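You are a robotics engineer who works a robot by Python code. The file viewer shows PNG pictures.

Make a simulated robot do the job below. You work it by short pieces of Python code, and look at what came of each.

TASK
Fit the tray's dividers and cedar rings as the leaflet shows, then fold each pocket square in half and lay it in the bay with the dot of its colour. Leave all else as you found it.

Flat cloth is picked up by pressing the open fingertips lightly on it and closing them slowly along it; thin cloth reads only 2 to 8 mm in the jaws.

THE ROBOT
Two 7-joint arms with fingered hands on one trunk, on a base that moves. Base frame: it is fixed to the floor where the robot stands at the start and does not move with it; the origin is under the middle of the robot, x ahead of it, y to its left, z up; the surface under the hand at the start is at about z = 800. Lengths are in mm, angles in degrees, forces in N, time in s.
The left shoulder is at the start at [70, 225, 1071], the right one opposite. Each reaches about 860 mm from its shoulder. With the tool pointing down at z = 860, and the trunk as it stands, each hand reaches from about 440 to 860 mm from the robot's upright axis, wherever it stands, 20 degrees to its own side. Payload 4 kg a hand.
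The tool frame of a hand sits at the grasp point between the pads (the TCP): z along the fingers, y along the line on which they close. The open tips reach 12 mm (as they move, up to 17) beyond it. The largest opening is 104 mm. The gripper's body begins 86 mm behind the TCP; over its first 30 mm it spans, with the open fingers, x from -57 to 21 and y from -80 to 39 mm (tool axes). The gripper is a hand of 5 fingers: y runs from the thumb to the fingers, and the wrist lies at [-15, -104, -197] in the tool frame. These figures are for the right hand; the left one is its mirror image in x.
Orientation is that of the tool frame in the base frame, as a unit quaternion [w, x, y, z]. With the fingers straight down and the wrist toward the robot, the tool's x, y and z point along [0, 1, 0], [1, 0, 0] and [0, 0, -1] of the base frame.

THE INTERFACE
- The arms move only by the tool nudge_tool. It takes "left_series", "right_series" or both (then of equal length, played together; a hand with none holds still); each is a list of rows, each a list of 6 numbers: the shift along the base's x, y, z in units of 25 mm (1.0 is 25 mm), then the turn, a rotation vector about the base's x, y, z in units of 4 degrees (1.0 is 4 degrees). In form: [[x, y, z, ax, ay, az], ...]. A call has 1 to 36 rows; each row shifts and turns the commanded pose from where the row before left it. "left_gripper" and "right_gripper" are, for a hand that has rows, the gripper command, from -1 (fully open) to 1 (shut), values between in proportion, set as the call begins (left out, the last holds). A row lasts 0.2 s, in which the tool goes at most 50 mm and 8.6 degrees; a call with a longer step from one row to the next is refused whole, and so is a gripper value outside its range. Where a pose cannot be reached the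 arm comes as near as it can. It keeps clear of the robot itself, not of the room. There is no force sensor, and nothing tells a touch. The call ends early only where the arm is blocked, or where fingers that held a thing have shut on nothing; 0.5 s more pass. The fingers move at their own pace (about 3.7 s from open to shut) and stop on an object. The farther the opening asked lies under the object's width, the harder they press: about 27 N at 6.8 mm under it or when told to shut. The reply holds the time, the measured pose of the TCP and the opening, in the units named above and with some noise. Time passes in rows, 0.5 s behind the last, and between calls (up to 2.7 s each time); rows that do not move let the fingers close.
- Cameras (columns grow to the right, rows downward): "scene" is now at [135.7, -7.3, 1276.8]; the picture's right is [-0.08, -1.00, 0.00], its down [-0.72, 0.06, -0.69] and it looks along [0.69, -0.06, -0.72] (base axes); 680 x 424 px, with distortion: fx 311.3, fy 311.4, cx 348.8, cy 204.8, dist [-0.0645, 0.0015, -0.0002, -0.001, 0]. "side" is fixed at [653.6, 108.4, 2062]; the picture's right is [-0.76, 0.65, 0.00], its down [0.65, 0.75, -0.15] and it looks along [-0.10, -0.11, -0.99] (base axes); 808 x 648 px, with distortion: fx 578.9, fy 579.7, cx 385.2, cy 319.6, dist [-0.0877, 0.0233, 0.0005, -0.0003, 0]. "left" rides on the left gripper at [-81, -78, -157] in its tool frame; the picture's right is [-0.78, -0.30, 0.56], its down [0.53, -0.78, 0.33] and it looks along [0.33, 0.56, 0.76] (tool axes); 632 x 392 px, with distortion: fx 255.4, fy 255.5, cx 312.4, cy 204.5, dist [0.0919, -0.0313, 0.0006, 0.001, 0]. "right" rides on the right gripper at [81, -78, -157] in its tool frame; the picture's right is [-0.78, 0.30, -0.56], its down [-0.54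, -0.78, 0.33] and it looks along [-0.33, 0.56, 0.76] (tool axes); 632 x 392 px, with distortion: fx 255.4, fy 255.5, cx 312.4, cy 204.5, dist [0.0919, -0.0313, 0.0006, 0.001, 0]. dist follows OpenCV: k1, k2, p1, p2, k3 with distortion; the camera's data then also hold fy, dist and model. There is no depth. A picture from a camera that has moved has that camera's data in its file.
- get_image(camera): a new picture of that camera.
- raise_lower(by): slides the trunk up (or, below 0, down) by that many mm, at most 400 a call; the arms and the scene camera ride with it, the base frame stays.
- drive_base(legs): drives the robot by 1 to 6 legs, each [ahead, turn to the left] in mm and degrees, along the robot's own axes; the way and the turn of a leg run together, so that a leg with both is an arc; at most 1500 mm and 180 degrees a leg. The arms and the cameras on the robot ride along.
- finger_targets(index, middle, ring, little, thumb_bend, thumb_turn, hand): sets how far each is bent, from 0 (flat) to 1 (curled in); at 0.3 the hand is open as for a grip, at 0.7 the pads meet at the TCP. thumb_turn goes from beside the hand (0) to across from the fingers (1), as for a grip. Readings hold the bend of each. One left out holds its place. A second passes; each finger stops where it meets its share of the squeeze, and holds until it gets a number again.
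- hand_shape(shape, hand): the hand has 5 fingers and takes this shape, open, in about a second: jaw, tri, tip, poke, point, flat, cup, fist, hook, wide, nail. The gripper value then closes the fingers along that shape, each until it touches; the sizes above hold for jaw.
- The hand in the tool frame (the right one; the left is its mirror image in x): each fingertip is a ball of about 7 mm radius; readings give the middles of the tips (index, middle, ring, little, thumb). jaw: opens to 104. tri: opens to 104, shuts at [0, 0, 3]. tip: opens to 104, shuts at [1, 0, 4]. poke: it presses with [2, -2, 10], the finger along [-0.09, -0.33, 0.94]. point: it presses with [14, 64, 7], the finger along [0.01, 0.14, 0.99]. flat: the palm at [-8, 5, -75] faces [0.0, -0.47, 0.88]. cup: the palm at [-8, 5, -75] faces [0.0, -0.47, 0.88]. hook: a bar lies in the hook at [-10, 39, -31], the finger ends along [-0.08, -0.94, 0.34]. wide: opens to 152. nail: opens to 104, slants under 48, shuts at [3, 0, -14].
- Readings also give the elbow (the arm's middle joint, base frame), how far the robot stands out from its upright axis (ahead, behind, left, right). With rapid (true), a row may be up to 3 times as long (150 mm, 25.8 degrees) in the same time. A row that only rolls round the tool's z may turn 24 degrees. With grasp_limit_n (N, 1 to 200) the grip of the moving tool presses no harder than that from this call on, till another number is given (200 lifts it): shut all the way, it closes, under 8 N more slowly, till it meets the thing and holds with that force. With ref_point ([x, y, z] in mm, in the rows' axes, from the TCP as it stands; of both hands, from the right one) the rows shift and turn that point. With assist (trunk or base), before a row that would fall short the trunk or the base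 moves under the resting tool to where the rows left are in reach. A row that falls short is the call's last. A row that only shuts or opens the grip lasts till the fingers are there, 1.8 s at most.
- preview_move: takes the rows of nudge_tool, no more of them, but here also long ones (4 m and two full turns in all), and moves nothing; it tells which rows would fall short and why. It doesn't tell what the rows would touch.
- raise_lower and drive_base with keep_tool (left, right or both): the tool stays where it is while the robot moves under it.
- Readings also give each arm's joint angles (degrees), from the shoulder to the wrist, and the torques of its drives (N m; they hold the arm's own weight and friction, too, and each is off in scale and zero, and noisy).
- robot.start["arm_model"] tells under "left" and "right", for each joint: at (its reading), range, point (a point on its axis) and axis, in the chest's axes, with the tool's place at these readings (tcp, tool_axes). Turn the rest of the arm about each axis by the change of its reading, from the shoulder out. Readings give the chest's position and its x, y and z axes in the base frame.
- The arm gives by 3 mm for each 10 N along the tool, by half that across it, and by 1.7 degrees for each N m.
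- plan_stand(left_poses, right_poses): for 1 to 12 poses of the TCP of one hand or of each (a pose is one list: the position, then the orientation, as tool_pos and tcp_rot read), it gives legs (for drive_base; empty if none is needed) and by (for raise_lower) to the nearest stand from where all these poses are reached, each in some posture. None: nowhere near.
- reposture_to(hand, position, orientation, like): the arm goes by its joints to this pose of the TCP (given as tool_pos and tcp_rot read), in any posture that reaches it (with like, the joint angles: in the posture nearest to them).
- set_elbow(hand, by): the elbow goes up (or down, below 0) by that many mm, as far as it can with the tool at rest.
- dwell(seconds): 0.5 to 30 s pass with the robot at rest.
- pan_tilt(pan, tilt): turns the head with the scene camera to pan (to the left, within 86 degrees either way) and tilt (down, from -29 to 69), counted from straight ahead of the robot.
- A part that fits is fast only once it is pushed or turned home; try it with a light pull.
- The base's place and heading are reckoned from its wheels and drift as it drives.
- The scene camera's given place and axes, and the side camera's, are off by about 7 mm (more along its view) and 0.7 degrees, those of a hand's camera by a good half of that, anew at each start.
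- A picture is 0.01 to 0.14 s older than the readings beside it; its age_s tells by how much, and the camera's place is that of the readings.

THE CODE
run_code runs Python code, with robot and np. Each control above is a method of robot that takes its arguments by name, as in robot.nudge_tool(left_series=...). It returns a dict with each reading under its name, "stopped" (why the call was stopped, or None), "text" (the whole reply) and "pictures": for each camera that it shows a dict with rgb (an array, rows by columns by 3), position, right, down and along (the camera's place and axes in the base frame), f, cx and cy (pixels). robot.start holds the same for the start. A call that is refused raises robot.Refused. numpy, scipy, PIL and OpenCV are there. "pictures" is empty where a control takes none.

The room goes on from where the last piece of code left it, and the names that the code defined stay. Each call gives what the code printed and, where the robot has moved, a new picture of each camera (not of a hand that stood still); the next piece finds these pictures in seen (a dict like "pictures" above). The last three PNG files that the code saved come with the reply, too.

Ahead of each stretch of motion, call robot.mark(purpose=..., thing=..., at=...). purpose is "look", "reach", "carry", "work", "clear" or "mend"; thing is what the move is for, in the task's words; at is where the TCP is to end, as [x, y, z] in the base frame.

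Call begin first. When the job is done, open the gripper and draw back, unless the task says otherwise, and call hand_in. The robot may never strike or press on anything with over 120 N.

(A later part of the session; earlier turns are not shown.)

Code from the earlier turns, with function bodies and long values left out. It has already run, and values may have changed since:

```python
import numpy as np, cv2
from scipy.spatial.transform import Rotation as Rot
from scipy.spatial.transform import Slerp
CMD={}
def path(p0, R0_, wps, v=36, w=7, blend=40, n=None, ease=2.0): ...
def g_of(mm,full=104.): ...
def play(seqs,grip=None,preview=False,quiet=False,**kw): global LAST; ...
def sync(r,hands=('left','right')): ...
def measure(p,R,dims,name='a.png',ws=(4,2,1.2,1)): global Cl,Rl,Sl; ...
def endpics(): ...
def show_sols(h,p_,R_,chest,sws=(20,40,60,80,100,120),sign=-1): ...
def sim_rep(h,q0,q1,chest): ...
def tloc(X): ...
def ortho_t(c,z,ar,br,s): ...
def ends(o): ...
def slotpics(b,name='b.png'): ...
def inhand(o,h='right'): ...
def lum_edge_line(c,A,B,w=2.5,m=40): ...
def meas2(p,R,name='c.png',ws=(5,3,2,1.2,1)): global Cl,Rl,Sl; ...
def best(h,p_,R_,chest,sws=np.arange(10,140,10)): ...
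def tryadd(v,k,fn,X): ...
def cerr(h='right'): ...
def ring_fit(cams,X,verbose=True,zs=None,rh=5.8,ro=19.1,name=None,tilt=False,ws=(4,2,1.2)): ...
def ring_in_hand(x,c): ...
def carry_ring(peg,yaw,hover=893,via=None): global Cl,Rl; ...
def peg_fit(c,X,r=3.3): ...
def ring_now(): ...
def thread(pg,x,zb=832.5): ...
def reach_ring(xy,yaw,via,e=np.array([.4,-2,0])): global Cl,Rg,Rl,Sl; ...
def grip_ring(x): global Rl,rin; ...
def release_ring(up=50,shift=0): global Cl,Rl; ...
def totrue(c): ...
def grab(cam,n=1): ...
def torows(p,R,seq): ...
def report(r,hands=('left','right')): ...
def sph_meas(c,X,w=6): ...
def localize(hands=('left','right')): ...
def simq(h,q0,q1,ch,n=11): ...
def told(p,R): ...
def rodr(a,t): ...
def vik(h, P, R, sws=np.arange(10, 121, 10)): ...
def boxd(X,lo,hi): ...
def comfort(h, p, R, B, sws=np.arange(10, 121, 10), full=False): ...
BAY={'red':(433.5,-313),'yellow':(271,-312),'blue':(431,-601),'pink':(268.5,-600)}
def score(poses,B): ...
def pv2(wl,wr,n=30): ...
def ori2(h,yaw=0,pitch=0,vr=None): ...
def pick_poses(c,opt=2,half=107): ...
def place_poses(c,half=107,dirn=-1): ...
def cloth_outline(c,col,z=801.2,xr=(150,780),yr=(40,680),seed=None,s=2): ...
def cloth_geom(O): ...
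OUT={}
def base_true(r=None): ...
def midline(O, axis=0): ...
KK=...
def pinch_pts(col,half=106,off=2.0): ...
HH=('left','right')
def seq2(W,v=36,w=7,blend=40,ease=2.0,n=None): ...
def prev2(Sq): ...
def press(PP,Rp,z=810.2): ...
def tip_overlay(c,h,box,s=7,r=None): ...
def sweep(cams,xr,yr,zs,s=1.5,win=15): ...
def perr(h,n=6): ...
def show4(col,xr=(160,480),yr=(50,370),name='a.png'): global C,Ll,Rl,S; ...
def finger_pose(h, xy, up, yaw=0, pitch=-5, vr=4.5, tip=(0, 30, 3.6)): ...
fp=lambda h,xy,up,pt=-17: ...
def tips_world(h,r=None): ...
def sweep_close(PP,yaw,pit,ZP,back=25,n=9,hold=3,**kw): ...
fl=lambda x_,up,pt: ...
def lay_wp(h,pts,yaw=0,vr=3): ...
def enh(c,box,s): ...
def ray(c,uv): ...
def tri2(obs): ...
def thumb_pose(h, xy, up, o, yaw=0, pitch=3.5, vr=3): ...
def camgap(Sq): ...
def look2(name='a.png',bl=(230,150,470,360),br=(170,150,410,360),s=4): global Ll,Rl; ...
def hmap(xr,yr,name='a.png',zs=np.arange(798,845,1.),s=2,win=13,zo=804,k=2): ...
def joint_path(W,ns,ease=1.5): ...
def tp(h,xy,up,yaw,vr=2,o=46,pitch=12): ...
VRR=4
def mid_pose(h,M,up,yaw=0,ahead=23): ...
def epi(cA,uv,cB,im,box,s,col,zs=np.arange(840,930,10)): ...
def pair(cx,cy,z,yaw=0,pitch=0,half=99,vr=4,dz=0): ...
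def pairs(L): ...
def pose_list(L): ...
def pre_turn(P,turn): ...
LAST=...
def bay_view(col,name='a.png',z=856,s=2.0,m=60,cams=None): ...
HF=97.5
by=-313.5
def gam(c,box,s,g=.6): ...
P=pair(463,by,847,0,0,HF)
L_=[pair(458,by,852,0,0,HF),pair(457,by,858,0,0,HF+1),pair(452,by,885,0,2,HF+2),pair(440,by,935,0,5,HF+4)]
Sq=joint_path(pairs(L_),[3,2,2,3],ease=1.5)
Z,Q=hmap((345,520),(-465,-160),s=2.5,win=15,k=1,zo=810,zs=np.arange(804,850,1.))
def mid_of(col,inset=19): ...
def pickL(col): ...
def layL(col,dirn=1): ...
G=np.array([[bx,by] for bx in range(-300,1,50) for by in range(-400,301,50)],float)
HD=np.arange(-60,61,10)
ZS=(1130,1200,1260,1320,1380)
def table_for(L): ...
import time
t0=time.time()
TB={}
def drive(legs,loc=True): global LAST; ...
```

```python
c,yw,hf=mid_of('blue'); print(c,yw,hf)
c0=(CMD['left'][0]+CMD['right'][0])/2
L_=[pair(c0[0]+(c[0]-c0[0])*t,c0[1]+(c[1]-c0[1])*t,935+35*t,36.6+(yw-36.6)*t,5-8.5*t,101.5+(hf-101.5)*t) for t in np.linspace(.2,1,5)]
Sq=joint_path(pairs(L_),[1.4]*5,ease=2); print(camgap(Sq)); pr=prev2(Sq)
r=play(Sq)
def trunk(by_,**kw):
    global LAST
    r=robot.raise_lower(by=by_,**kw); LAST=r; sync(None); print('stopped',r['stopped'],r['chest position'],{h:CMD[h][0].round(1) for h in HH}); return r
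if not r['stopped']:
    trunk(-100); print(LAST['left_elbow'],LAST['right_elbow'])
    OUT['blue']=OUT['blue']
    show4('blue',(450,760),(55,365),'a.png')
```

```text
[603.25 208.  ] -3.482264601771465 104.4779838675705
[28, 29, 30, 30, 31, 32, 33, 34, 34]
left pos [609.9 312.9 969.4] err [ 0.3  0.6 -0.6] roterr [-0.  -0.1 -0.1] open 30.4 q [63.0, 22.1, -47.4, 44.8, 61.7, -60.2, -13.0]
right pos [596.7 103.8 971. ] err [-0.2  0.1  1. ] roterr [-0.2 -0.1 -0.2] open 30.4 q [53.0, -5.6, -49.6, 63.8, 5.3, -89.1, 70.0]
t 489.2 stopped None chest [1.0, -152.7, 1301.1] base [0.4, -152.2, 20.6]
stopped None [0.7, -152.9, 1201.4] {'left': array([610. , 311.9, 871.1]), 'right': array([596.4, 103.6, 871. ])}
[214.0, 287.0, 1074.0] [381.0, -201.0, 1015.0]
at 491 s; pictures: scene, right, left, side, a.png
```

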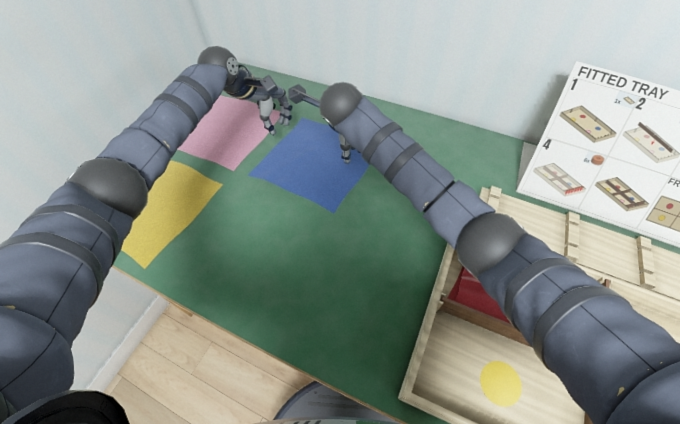

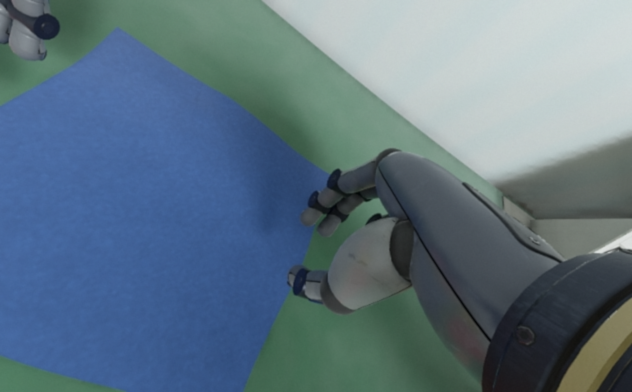

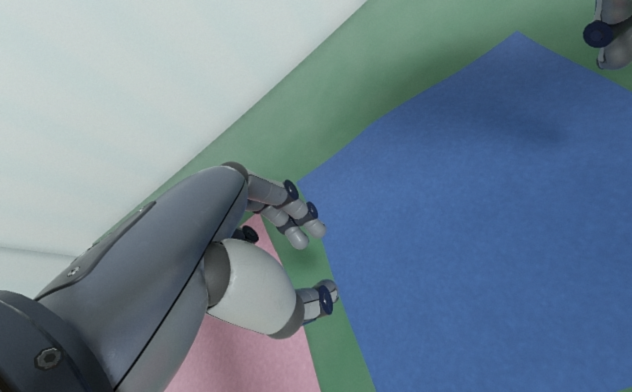

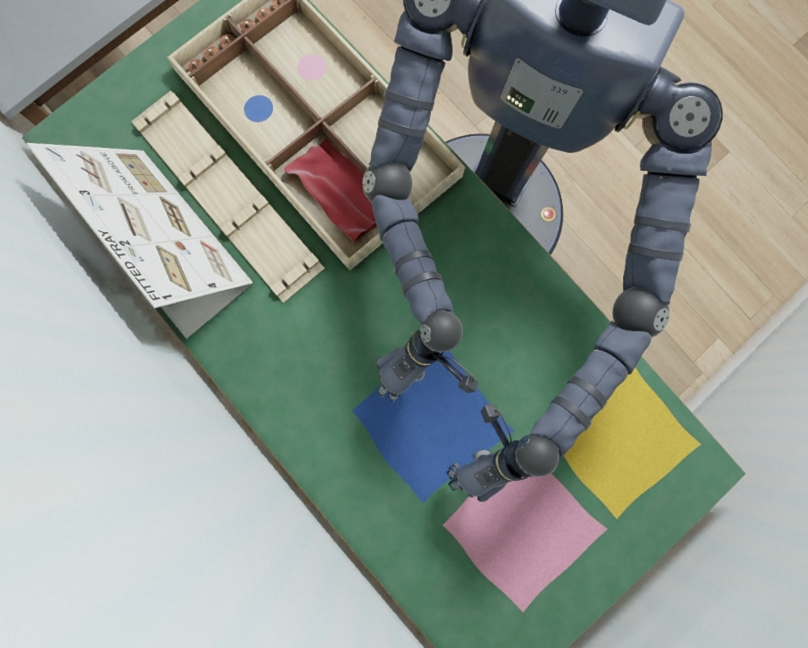

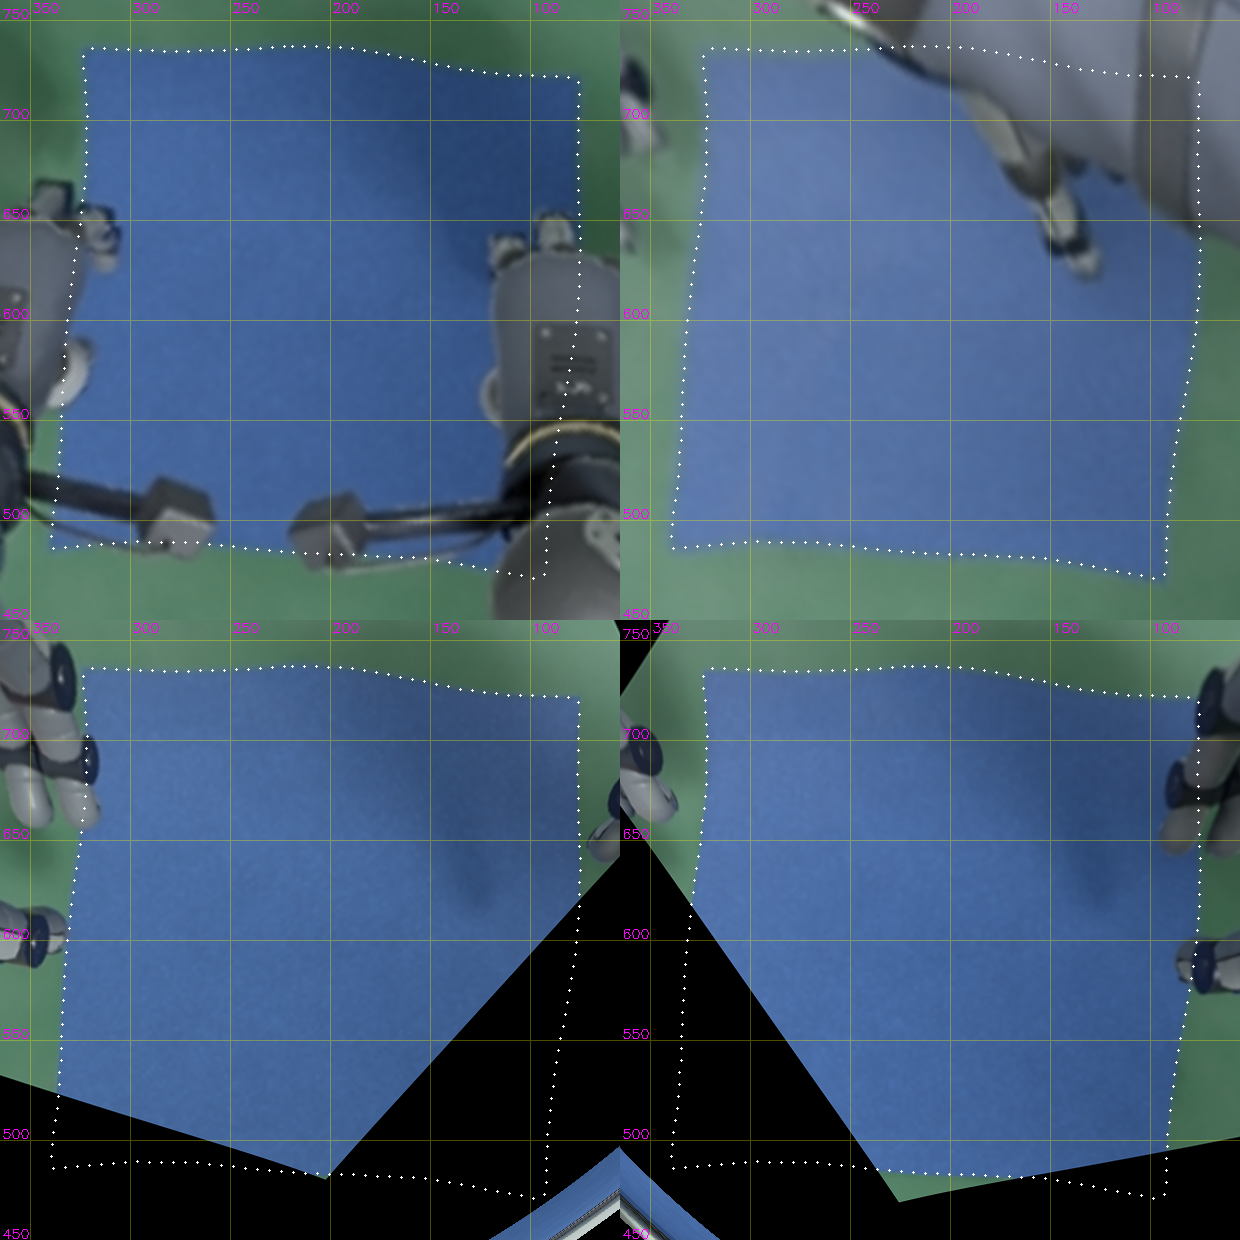

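```python
MM={'left':(611,310.5),'right':(597.5,96.5)}; YWB=-3.7
def touch_and_ridge(MM,yaw,ahead=27,drag=12,press=1.6):
    W={h:[mid_pose(h,MM[h],18,yaw,ahead),mid_pose(h,MM[h],3,yaw,ahead),mid_pose(h,MM[h],-press,yaw,ahead)] for h in HH}
    Sq=joint_path(W,[3,2,1]); print(camgap(Sq),prev2(Sq))
    r=play(Sq,{h:g_of(30) for h in HH})
    e={h:perr(h) for h in HH}; print(e,{h:tips_world(h) for h in HH})
    return e
robot.mark(purpose='reach',thing='blue pocket square',at=[615,310,812])
e=touch_and_ridge(MM,YWB)
def drag_back(yaw,drag=12):
    d=np.array([np.cos(np.radians(yaw)),np.sin(np.radians(yaw)),0])
    return play({h:path(*CMD[h],[(CMD[h][0]-d*drag,None)],v=4,ease=1) for h in HH})
if min(e[h][0][2] for h in HH)>.7:
    robot.mark(purpose='work',thing='blue pocket square',at=[603,311,812]); drag_back(YWB)
look2(bl=(260,180,420,330),br=(210,180,370,330),s=6)
```

```text
[34, 36, 38, 40, 40, 40, 40, 40] (8, 'every row is in reach')
left pos [616.9 310.6 813.1] err [0.6 0.1 1.2] roterr [ 0.1 -0.3  0.3] open 30.8 q [62.2, 16.8, -48.2, 32.1, 64.3, -52.1, -20.9]
right pos [602.8  96.2 813. ] err [0.  0.3 1.7] roterr [ 0.2 -0.1  0.2] open 29.9 q [56.1, -1.0, -65.2, 58.1, 16.7, -79.0, 79.8]
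t 493.0 stopped None chest [0.6, -153.0, 1201.9] base [0.5, -152.2, 20.6]
{'left': (array([0.62, 0.09, 1.4 ]), array([ 0.07, -0.37,  0.24])), 'right': (array([0.25, 0.3 , 1.29]), array([ 0.23, -0.03,  0.07]))} {'left': [[638.1, 300.0, 802.0], [639.0, 317.7, 801.2], [594.0, 311.8, 803.3]], 'right': [[625.3, 103.6, 801.6], [624.1, 86.6, 800.4], [580.1, 98.7, 803.0]]}
left pos [606.3 311.3 814.3] err [2.  0.1 2.4] roterr [-0.  -0.6 -0.4] open 30.6 q [59.9, 20.0, -48.2, 38.6, 63.9, -53.2, -18.5]
right pos [591.7  97.1 813.2] err [0.9 0.5 1.9] roterr [ 0.3 -0.2  0.2] open 29.9 q [55.2, -0.6, -65.6, 60.9, 15.9, -80.7, 81.0]
t 494.5 stopped None chest [0.9, -153.4, 1201.8] base [0.5, -152.2, 20.6]
left [[627.4, 300.4, 803.3], [629.7, 317.1, 801.9], [583.4, 312.8, 804.4]] (array([1.69, 0.3 , 2.07]), array([-0.05, -0.53, -0.31])) [0.58, 0.57, 0.95, 0.96, 0.58, 1.0] [-9.1, 22.0, 3.8] [7.8, 23.2, 4.0] [0.1, -22.8, 3.1] [15.7, 0.87, 2.41, 2.42, -0.27, -0.5, -0.2]
right [[614.3, 104.5, 801.9], [613.0, 87.5, 800.6], [569.1, 99.7, 803.2]] (array([1.07, 0.37, 0.93]), array([ 0.24, -0.18,  0.15])) [0.58, 0.58, 0.95, 0.96, 0.59, 1.0] [8.5, 22.3, 4.0] [-8.6, 22.2, 4.0] [0.9, -22.6, 3.4] [11.68, -5.02, 5.61, 4.3, 0.09, -0.16, 0.03]
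at 495 s; pictures: scene, right, left, side, a.png
```

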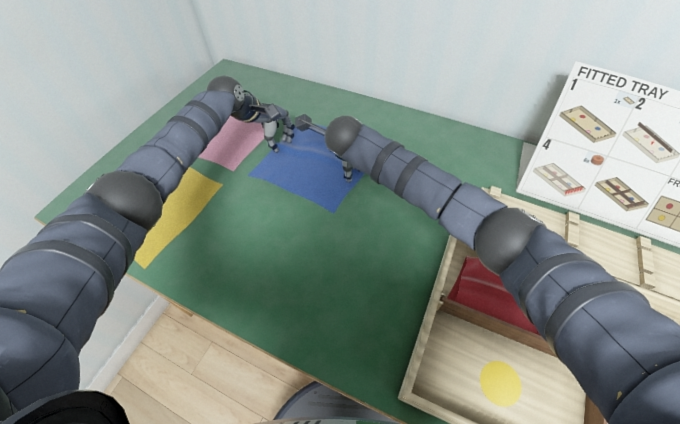

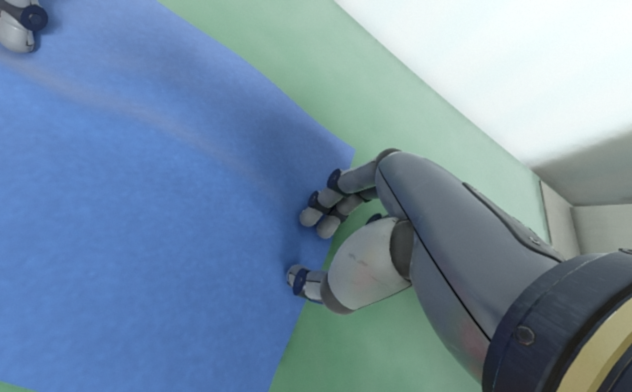

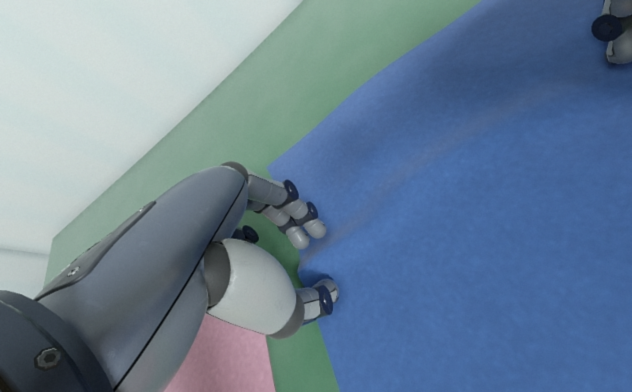

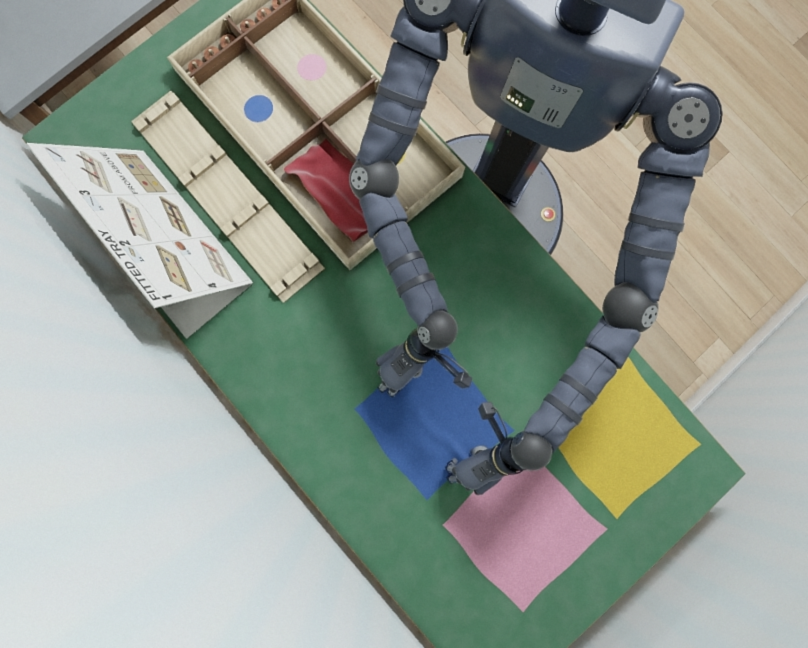

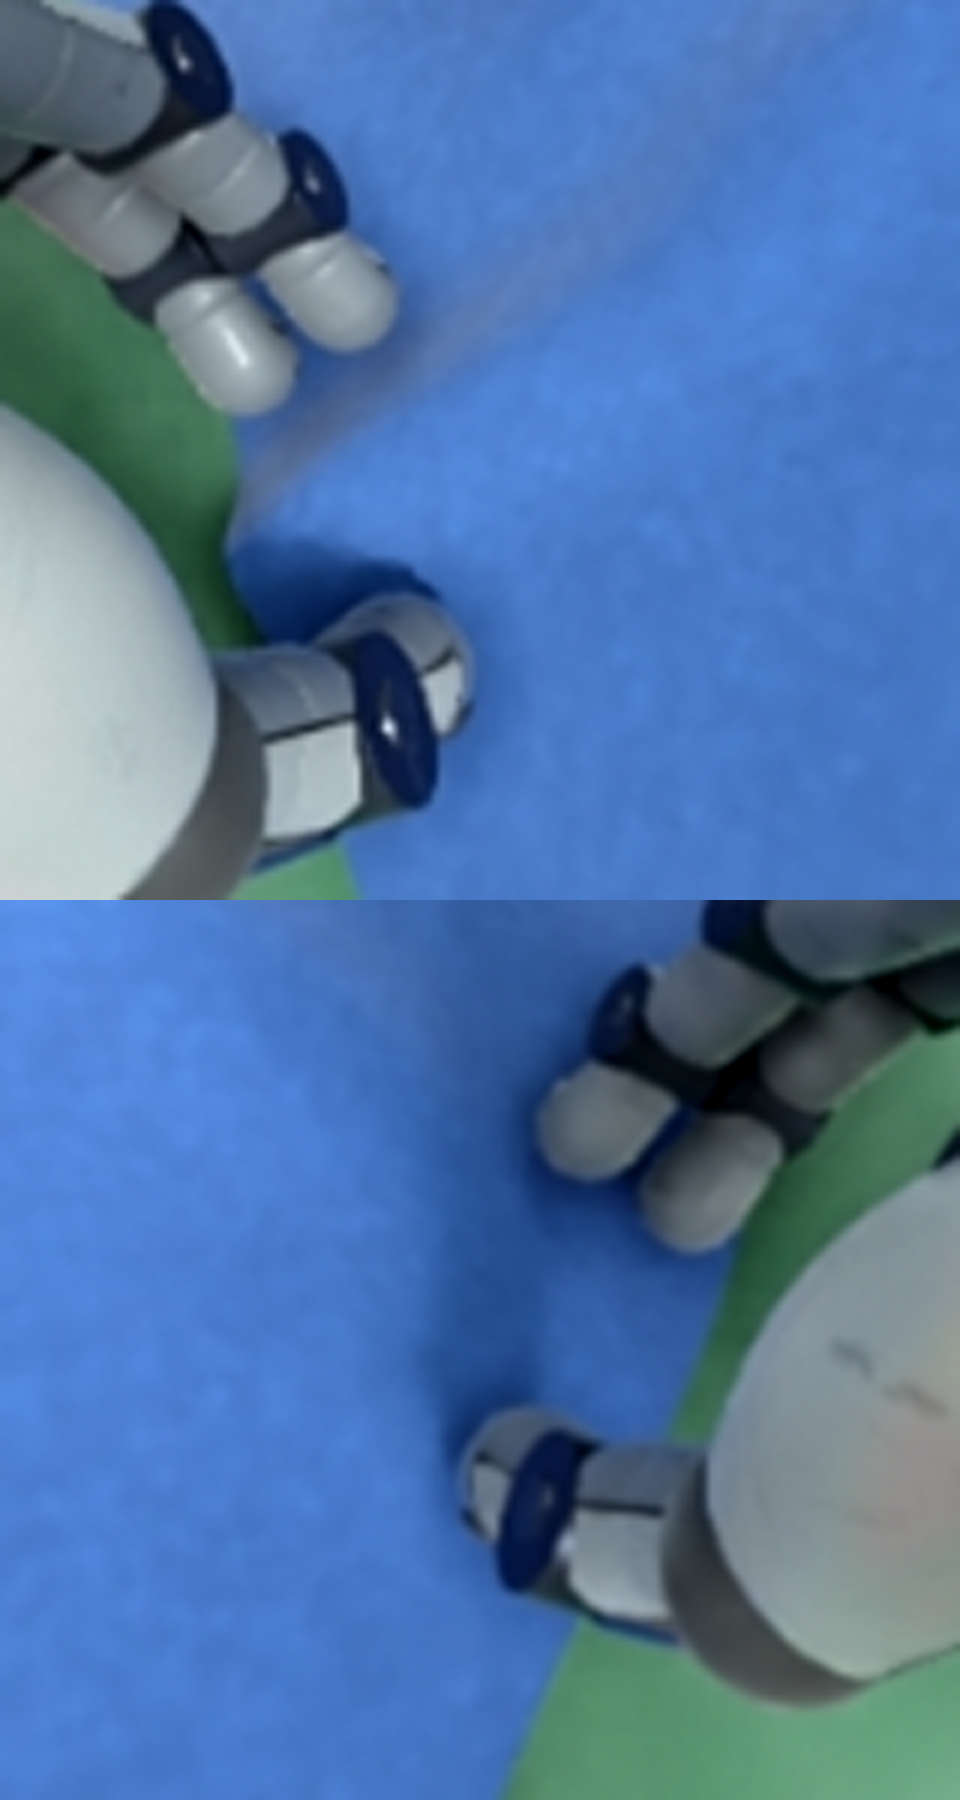

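```python
show4('blue',(450,760),(55,365),'a.png')
Z,Q=hmap((520,740),(60,350),name='b.png',s=2,win=15,k=1.2,zo=801,zs=np.arange(797,825,.5))
for y_ in (280,250,200,150,125): print(y_,(Z[::-1][120:330:8,int((350-y_)*2)]-800).round(0).astype(int))
```

```text
280 [14 12 22 22 21 20  1  4  3  2  0  0  0 -1 -2 -2 -2 -2 -2 -2 -2 -2 -2 -2 -1 -2 -2]
250 [-2 -2 -2 -1  0  1  1  2  3  2  2  2  0  0  0  0  0  0  0  0  0  0  0  0 -1 -2 -2]
200 [-2 -1 -1 -1 -1 -1 -1  0  2  2  2  2  2  1  0  0 -1 -1 -1  0  0  0  0 -1 -1 -1 -1]
150 [-2  0  0  0  0  0  0  2  2  2  2  1  1  0  0  0  0  0  0 -1 -1 -1 -1  0  0  0  0]
125 [-2 10  8  8  6  0  0  2  2  2  2  1  1  0  0  0  0  0  0  0  0  0  0  0  0  0  0]
at 495 s; pictures: a.png, b.png
```

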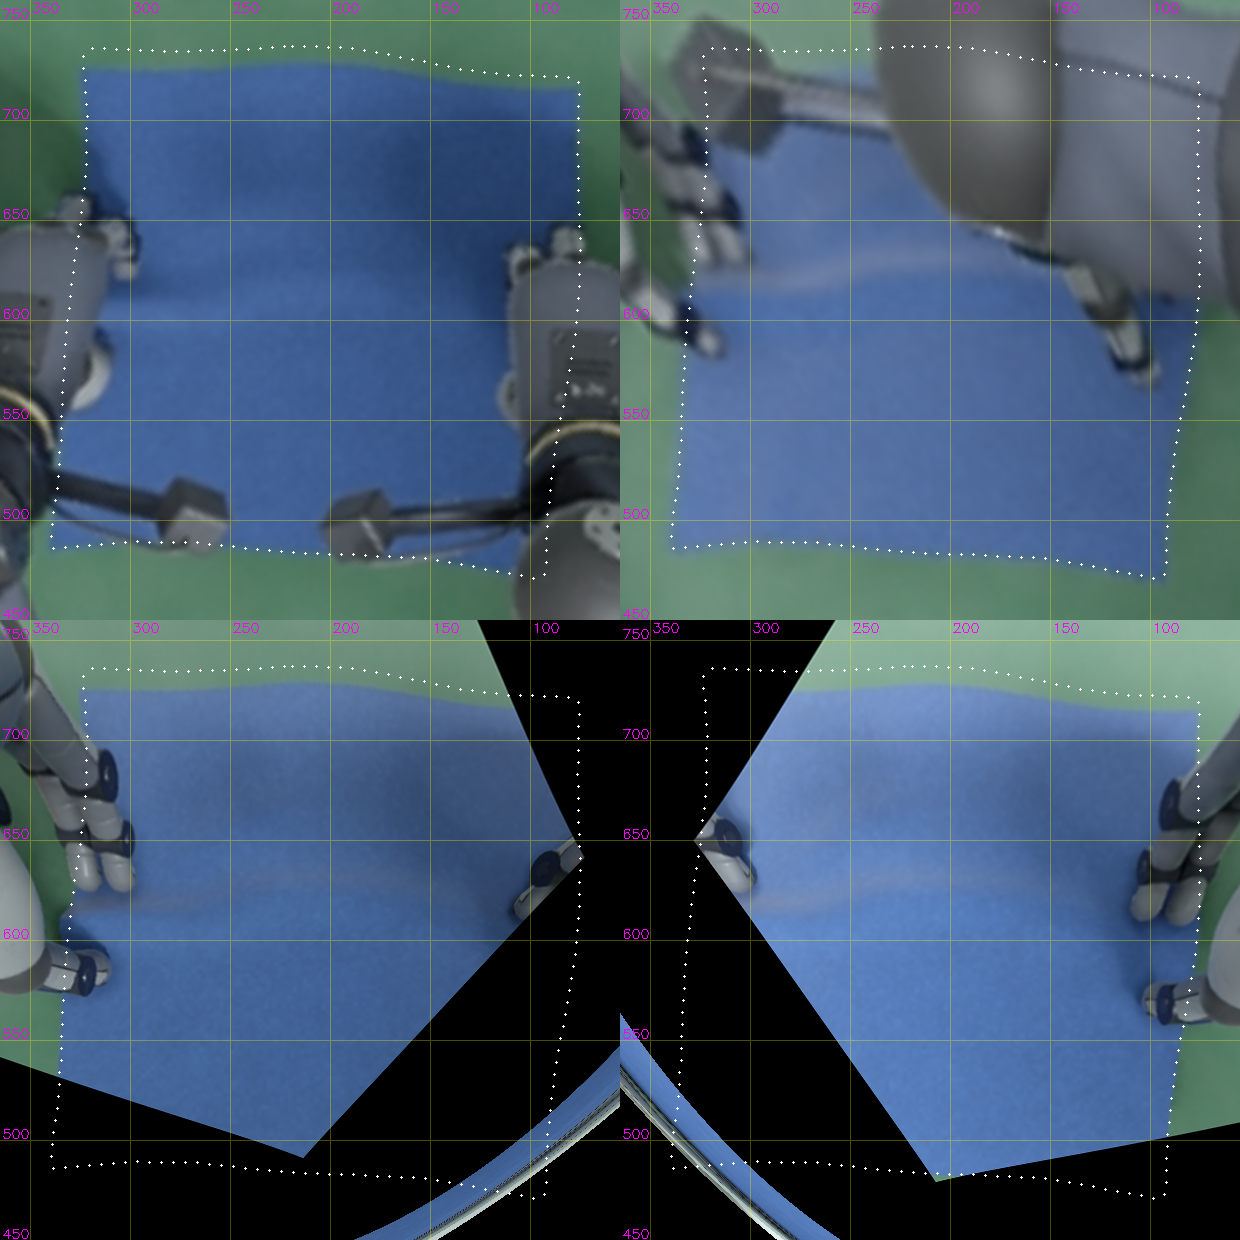

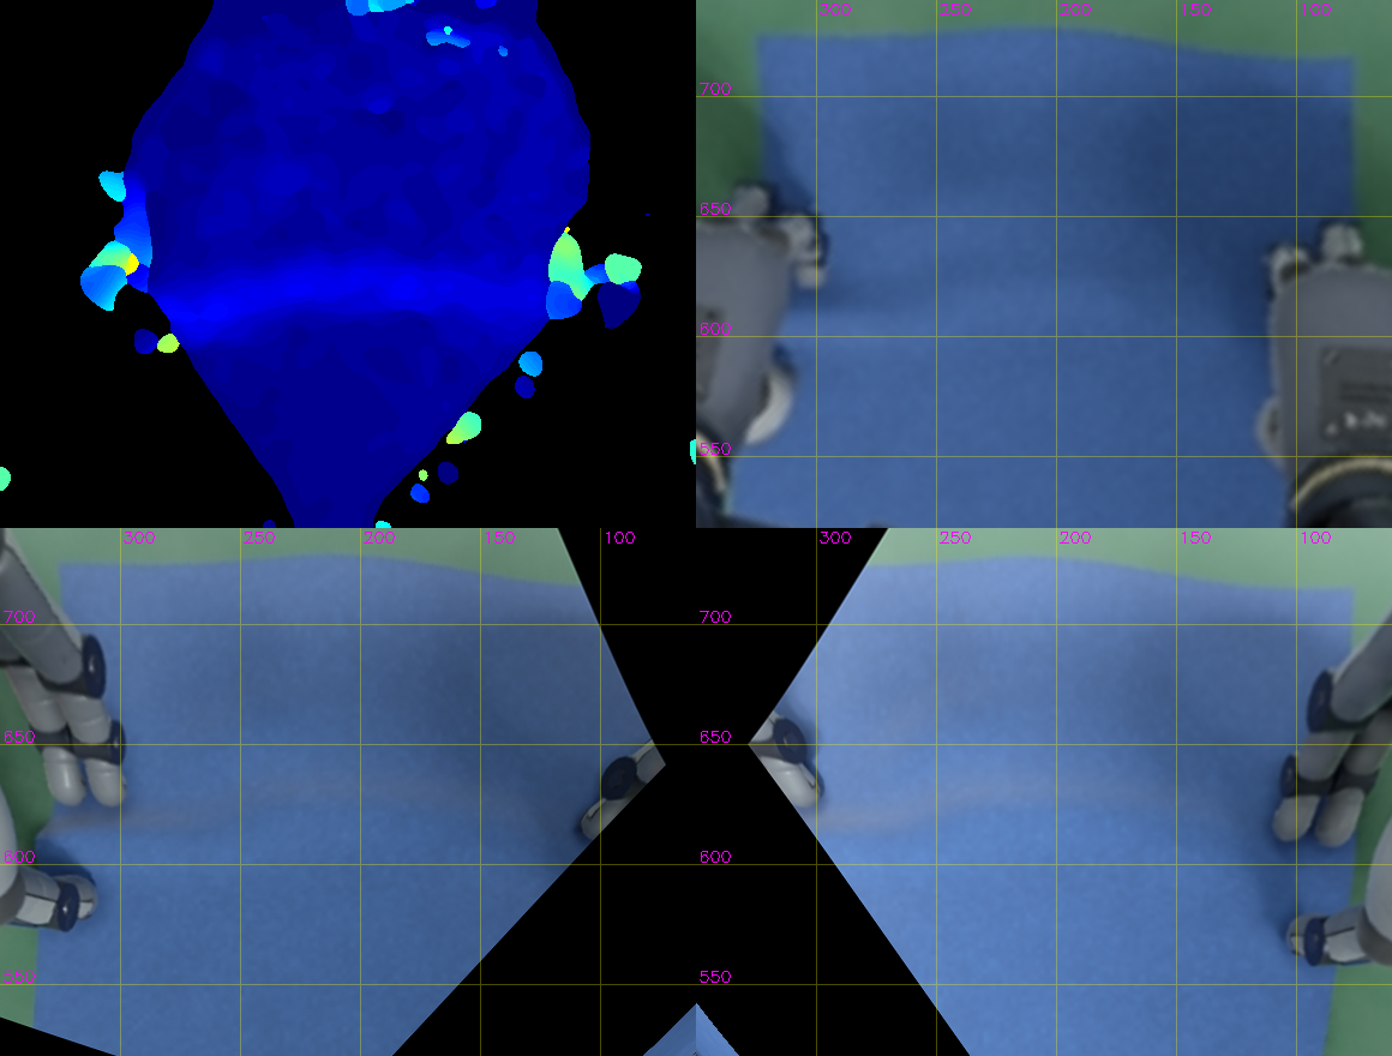

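```python
d=np.array([np.cos(np.radians(YWB)),np.sin(np.radians(YWB)),0])
r=play({'right':path(*CMD['right'],[(CMD['right'][0]-d*7.5+[0,0,-.4],None)],v=4,ease=1),'left':path(*CMD['left'],[(CMD['left'][0]-d*2,None)],v=4,ease=1)})
look2(bl=(260,180,420,330),br=(210,180,370,330),s=6)
```

```text
right pos [584.2  97.2 813.6] err [0.9 0.1 2.7] roterr [ 0.3 -0.2  0.2] open 29.2 q [54.6, -0.3, -65.7, 62.6, 15.4, -81.8, 81.7]
left pos [603.5 311.3 813.6] err [ 1.2 -0.   1.7] roterr [-0.  -0.4 -0.4] open 30.1 q [59.5, 20.4, -48.3, 39.6, 63.6, -53.5, -17.9]
t 495.8 stopped None chest [0.5, -153.2, 1201.9] base [0.4, -152.2, 20.6]
left [[624.6, 300.4, 802.6], [625.1, 318.1, 801.2], [580.6, 312.8, 803.7]] (array([ 1.14, -0.06,  2.04]), array([-0.04, -0.42, -0.28])) [0.58, 0.59, 0.95, 0.96, 0.58, 1.0] [-9.1, 22.0, 3.8] [8.6, 21.4, 4.0] [0.1, -22.8, 3.1] [15.58, 0.73, 2.62, 3.32, -0.11, -0.29, -0.08]
right [[606.8, 104.6, 802.3], [605.5, 87.6, 801.0], [561.6, 99.8, 803.6]] (array([1.11, 0.1 , 2.39]), array([ 0.28, -0.27,  0.15])) [0.58, 0.58, 0.95, 0.96, 0.59, 1.0] [8.5, 22.3, 4.0] [-8.6, 22.2, 4.0] [0.9, -22.6, 3.4] [11.26, -5.01, 4.82, 4.03, 0.33, -0.23, 0.04]
at 496 s; pictures: scene, right, side, a.png
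```

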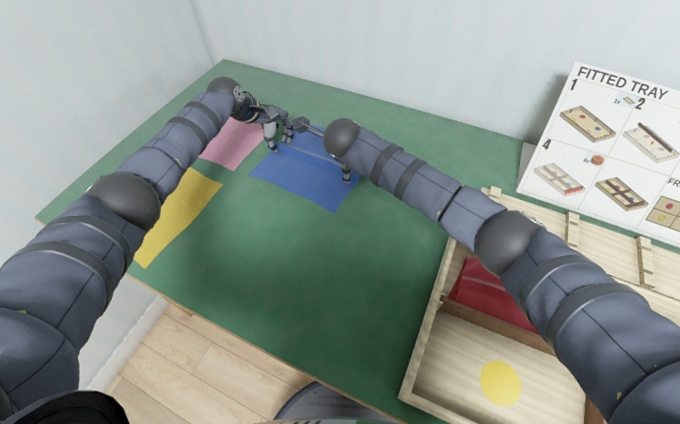

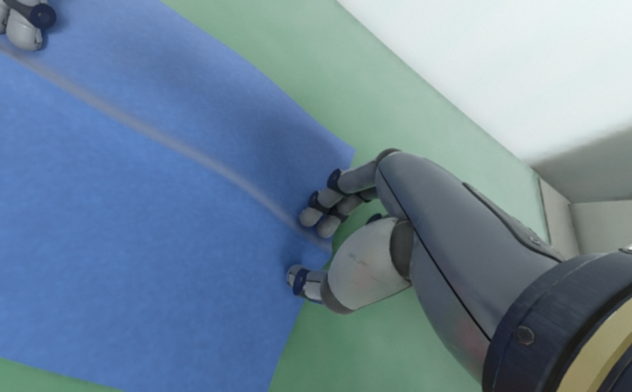

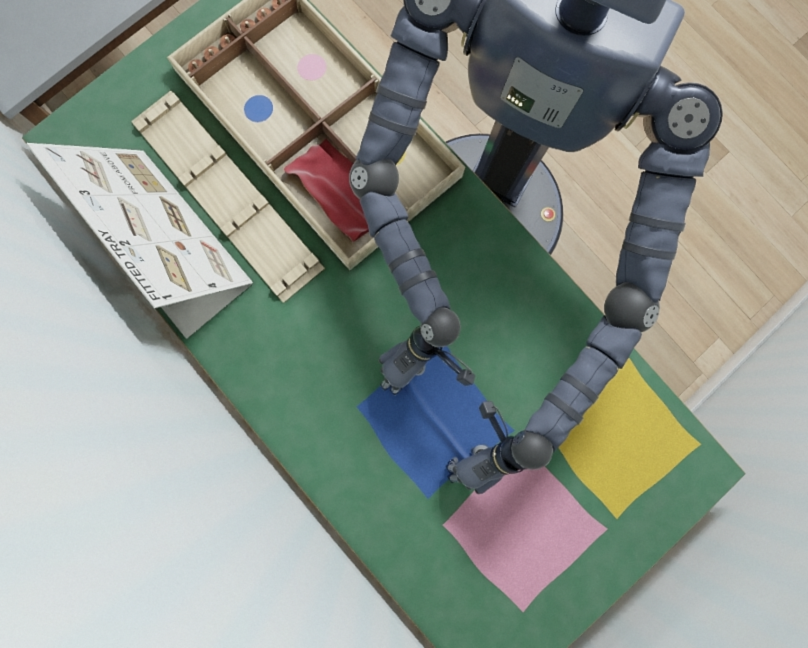

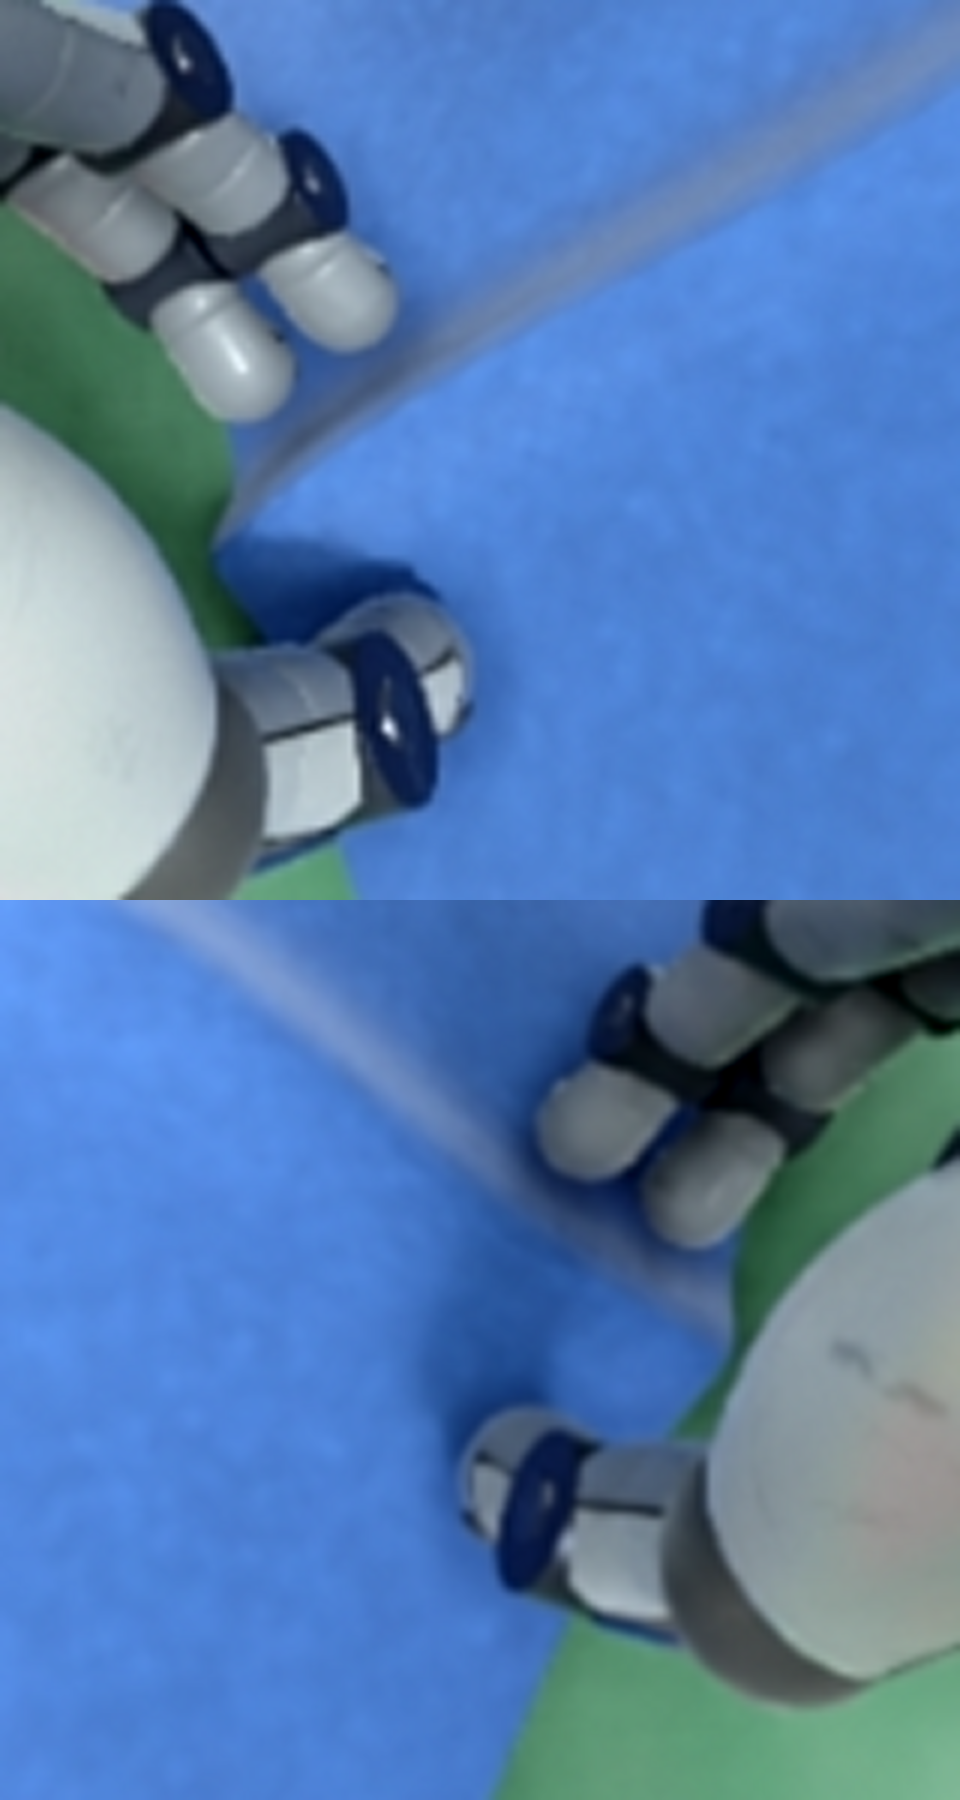

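```python
def close_on(MM,yaw,back=13.5,pit=-5.5,up=-2.9):
    d=np.array([np.cos(np.radians(yaw)),np.sin(np.radians(yaw))]); Sq={}
    for h in HH:
        pe,Re=finger_pose(h,np.array(MM[h])+d*(8-back-1),up,yaw,pit,VRR,tip=(0,8,4.0)); p0,R0=CMD[h]; sl=Slerp([0,1],Rot.concatenate([R0,Re]))
        print(h,p0.round(1),pe.round(1))
        Sq[h]=[(p0+(pe-p0)*min(1,(i+1)/3),sl(min(1,(i+1)/3))) for i in range(8)]
    r=play(Sq,{h:1 for h in HH})
    if r['stopped']: sync(None)
    return r
r=close_on(MM,YWB)
look2(bl=(260,180,420,330),br=(210,180,370,330),s=6)
show4('blue',(450,760),(55,365),'b.png')
```

```text
left [602.3 311.3 811.9] [597.  311.7 810. ]
right [583.3  97.1 810.9] [583.4  97.1 809.4]
left pos [598.2 311.1 813.6] err [ 1.2 -0.6  3.6] roterr [ 0.  -0.4  0. ] open 3.2 q [60.0, 20.3, -48.8, 39.4, 62.9, -55.3, -16.7]
right pos [582.7  97.4 810.6] err [-0.7  0.3  1.2] roterr [ 0.2 -0.2  0.1] open 0.0 q [54.7, -0.8, -64.8, 61.2, 17.0, -81.5, 80.4]
t 497.9 stopped None chest [0.1, -153.6, 1201.8] base [0.4, -152.3, 20.6]
left [[605.7, 300.8, 801.4], [618.3, 317.9, 801.2], [592.9, 310.0, 802.0]] (array([ 0.98, -0.28,  2.8 ]), array([-0.09, -0.36,  0.05])) [0.66, 0.61, 0.95, 0.96, 0.7, 1.0] [-9.5, 8.6, 5.4] [8.3, 20.1, 3.3] [-1.2, -4.9, 4.1] [15.11, 0.67, 2.12, 2.08, -0.46, 0.09, -0.3]
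right [[580.5, 106.5, 802.7], [596.9, 88.5, 799.7], [593.2, 95.8, 802.2]] (array([-0.78,  0.77,  0.91]), array([ 0.21, -0.2 ,  0.24])) [0.72, 0.66, 0.97, 0.98, 0.7, 1.0] [8.8, -2.6, 2.1] [-8.2, 15.1, 2.2] [-0.9, 10.6, -0.7] [13.1, -4.74, 6.17, 4.61, -0.26, -0.03, -0.02]
at 499 s; pictures: scene, right, left, side, a.png, b.png
```

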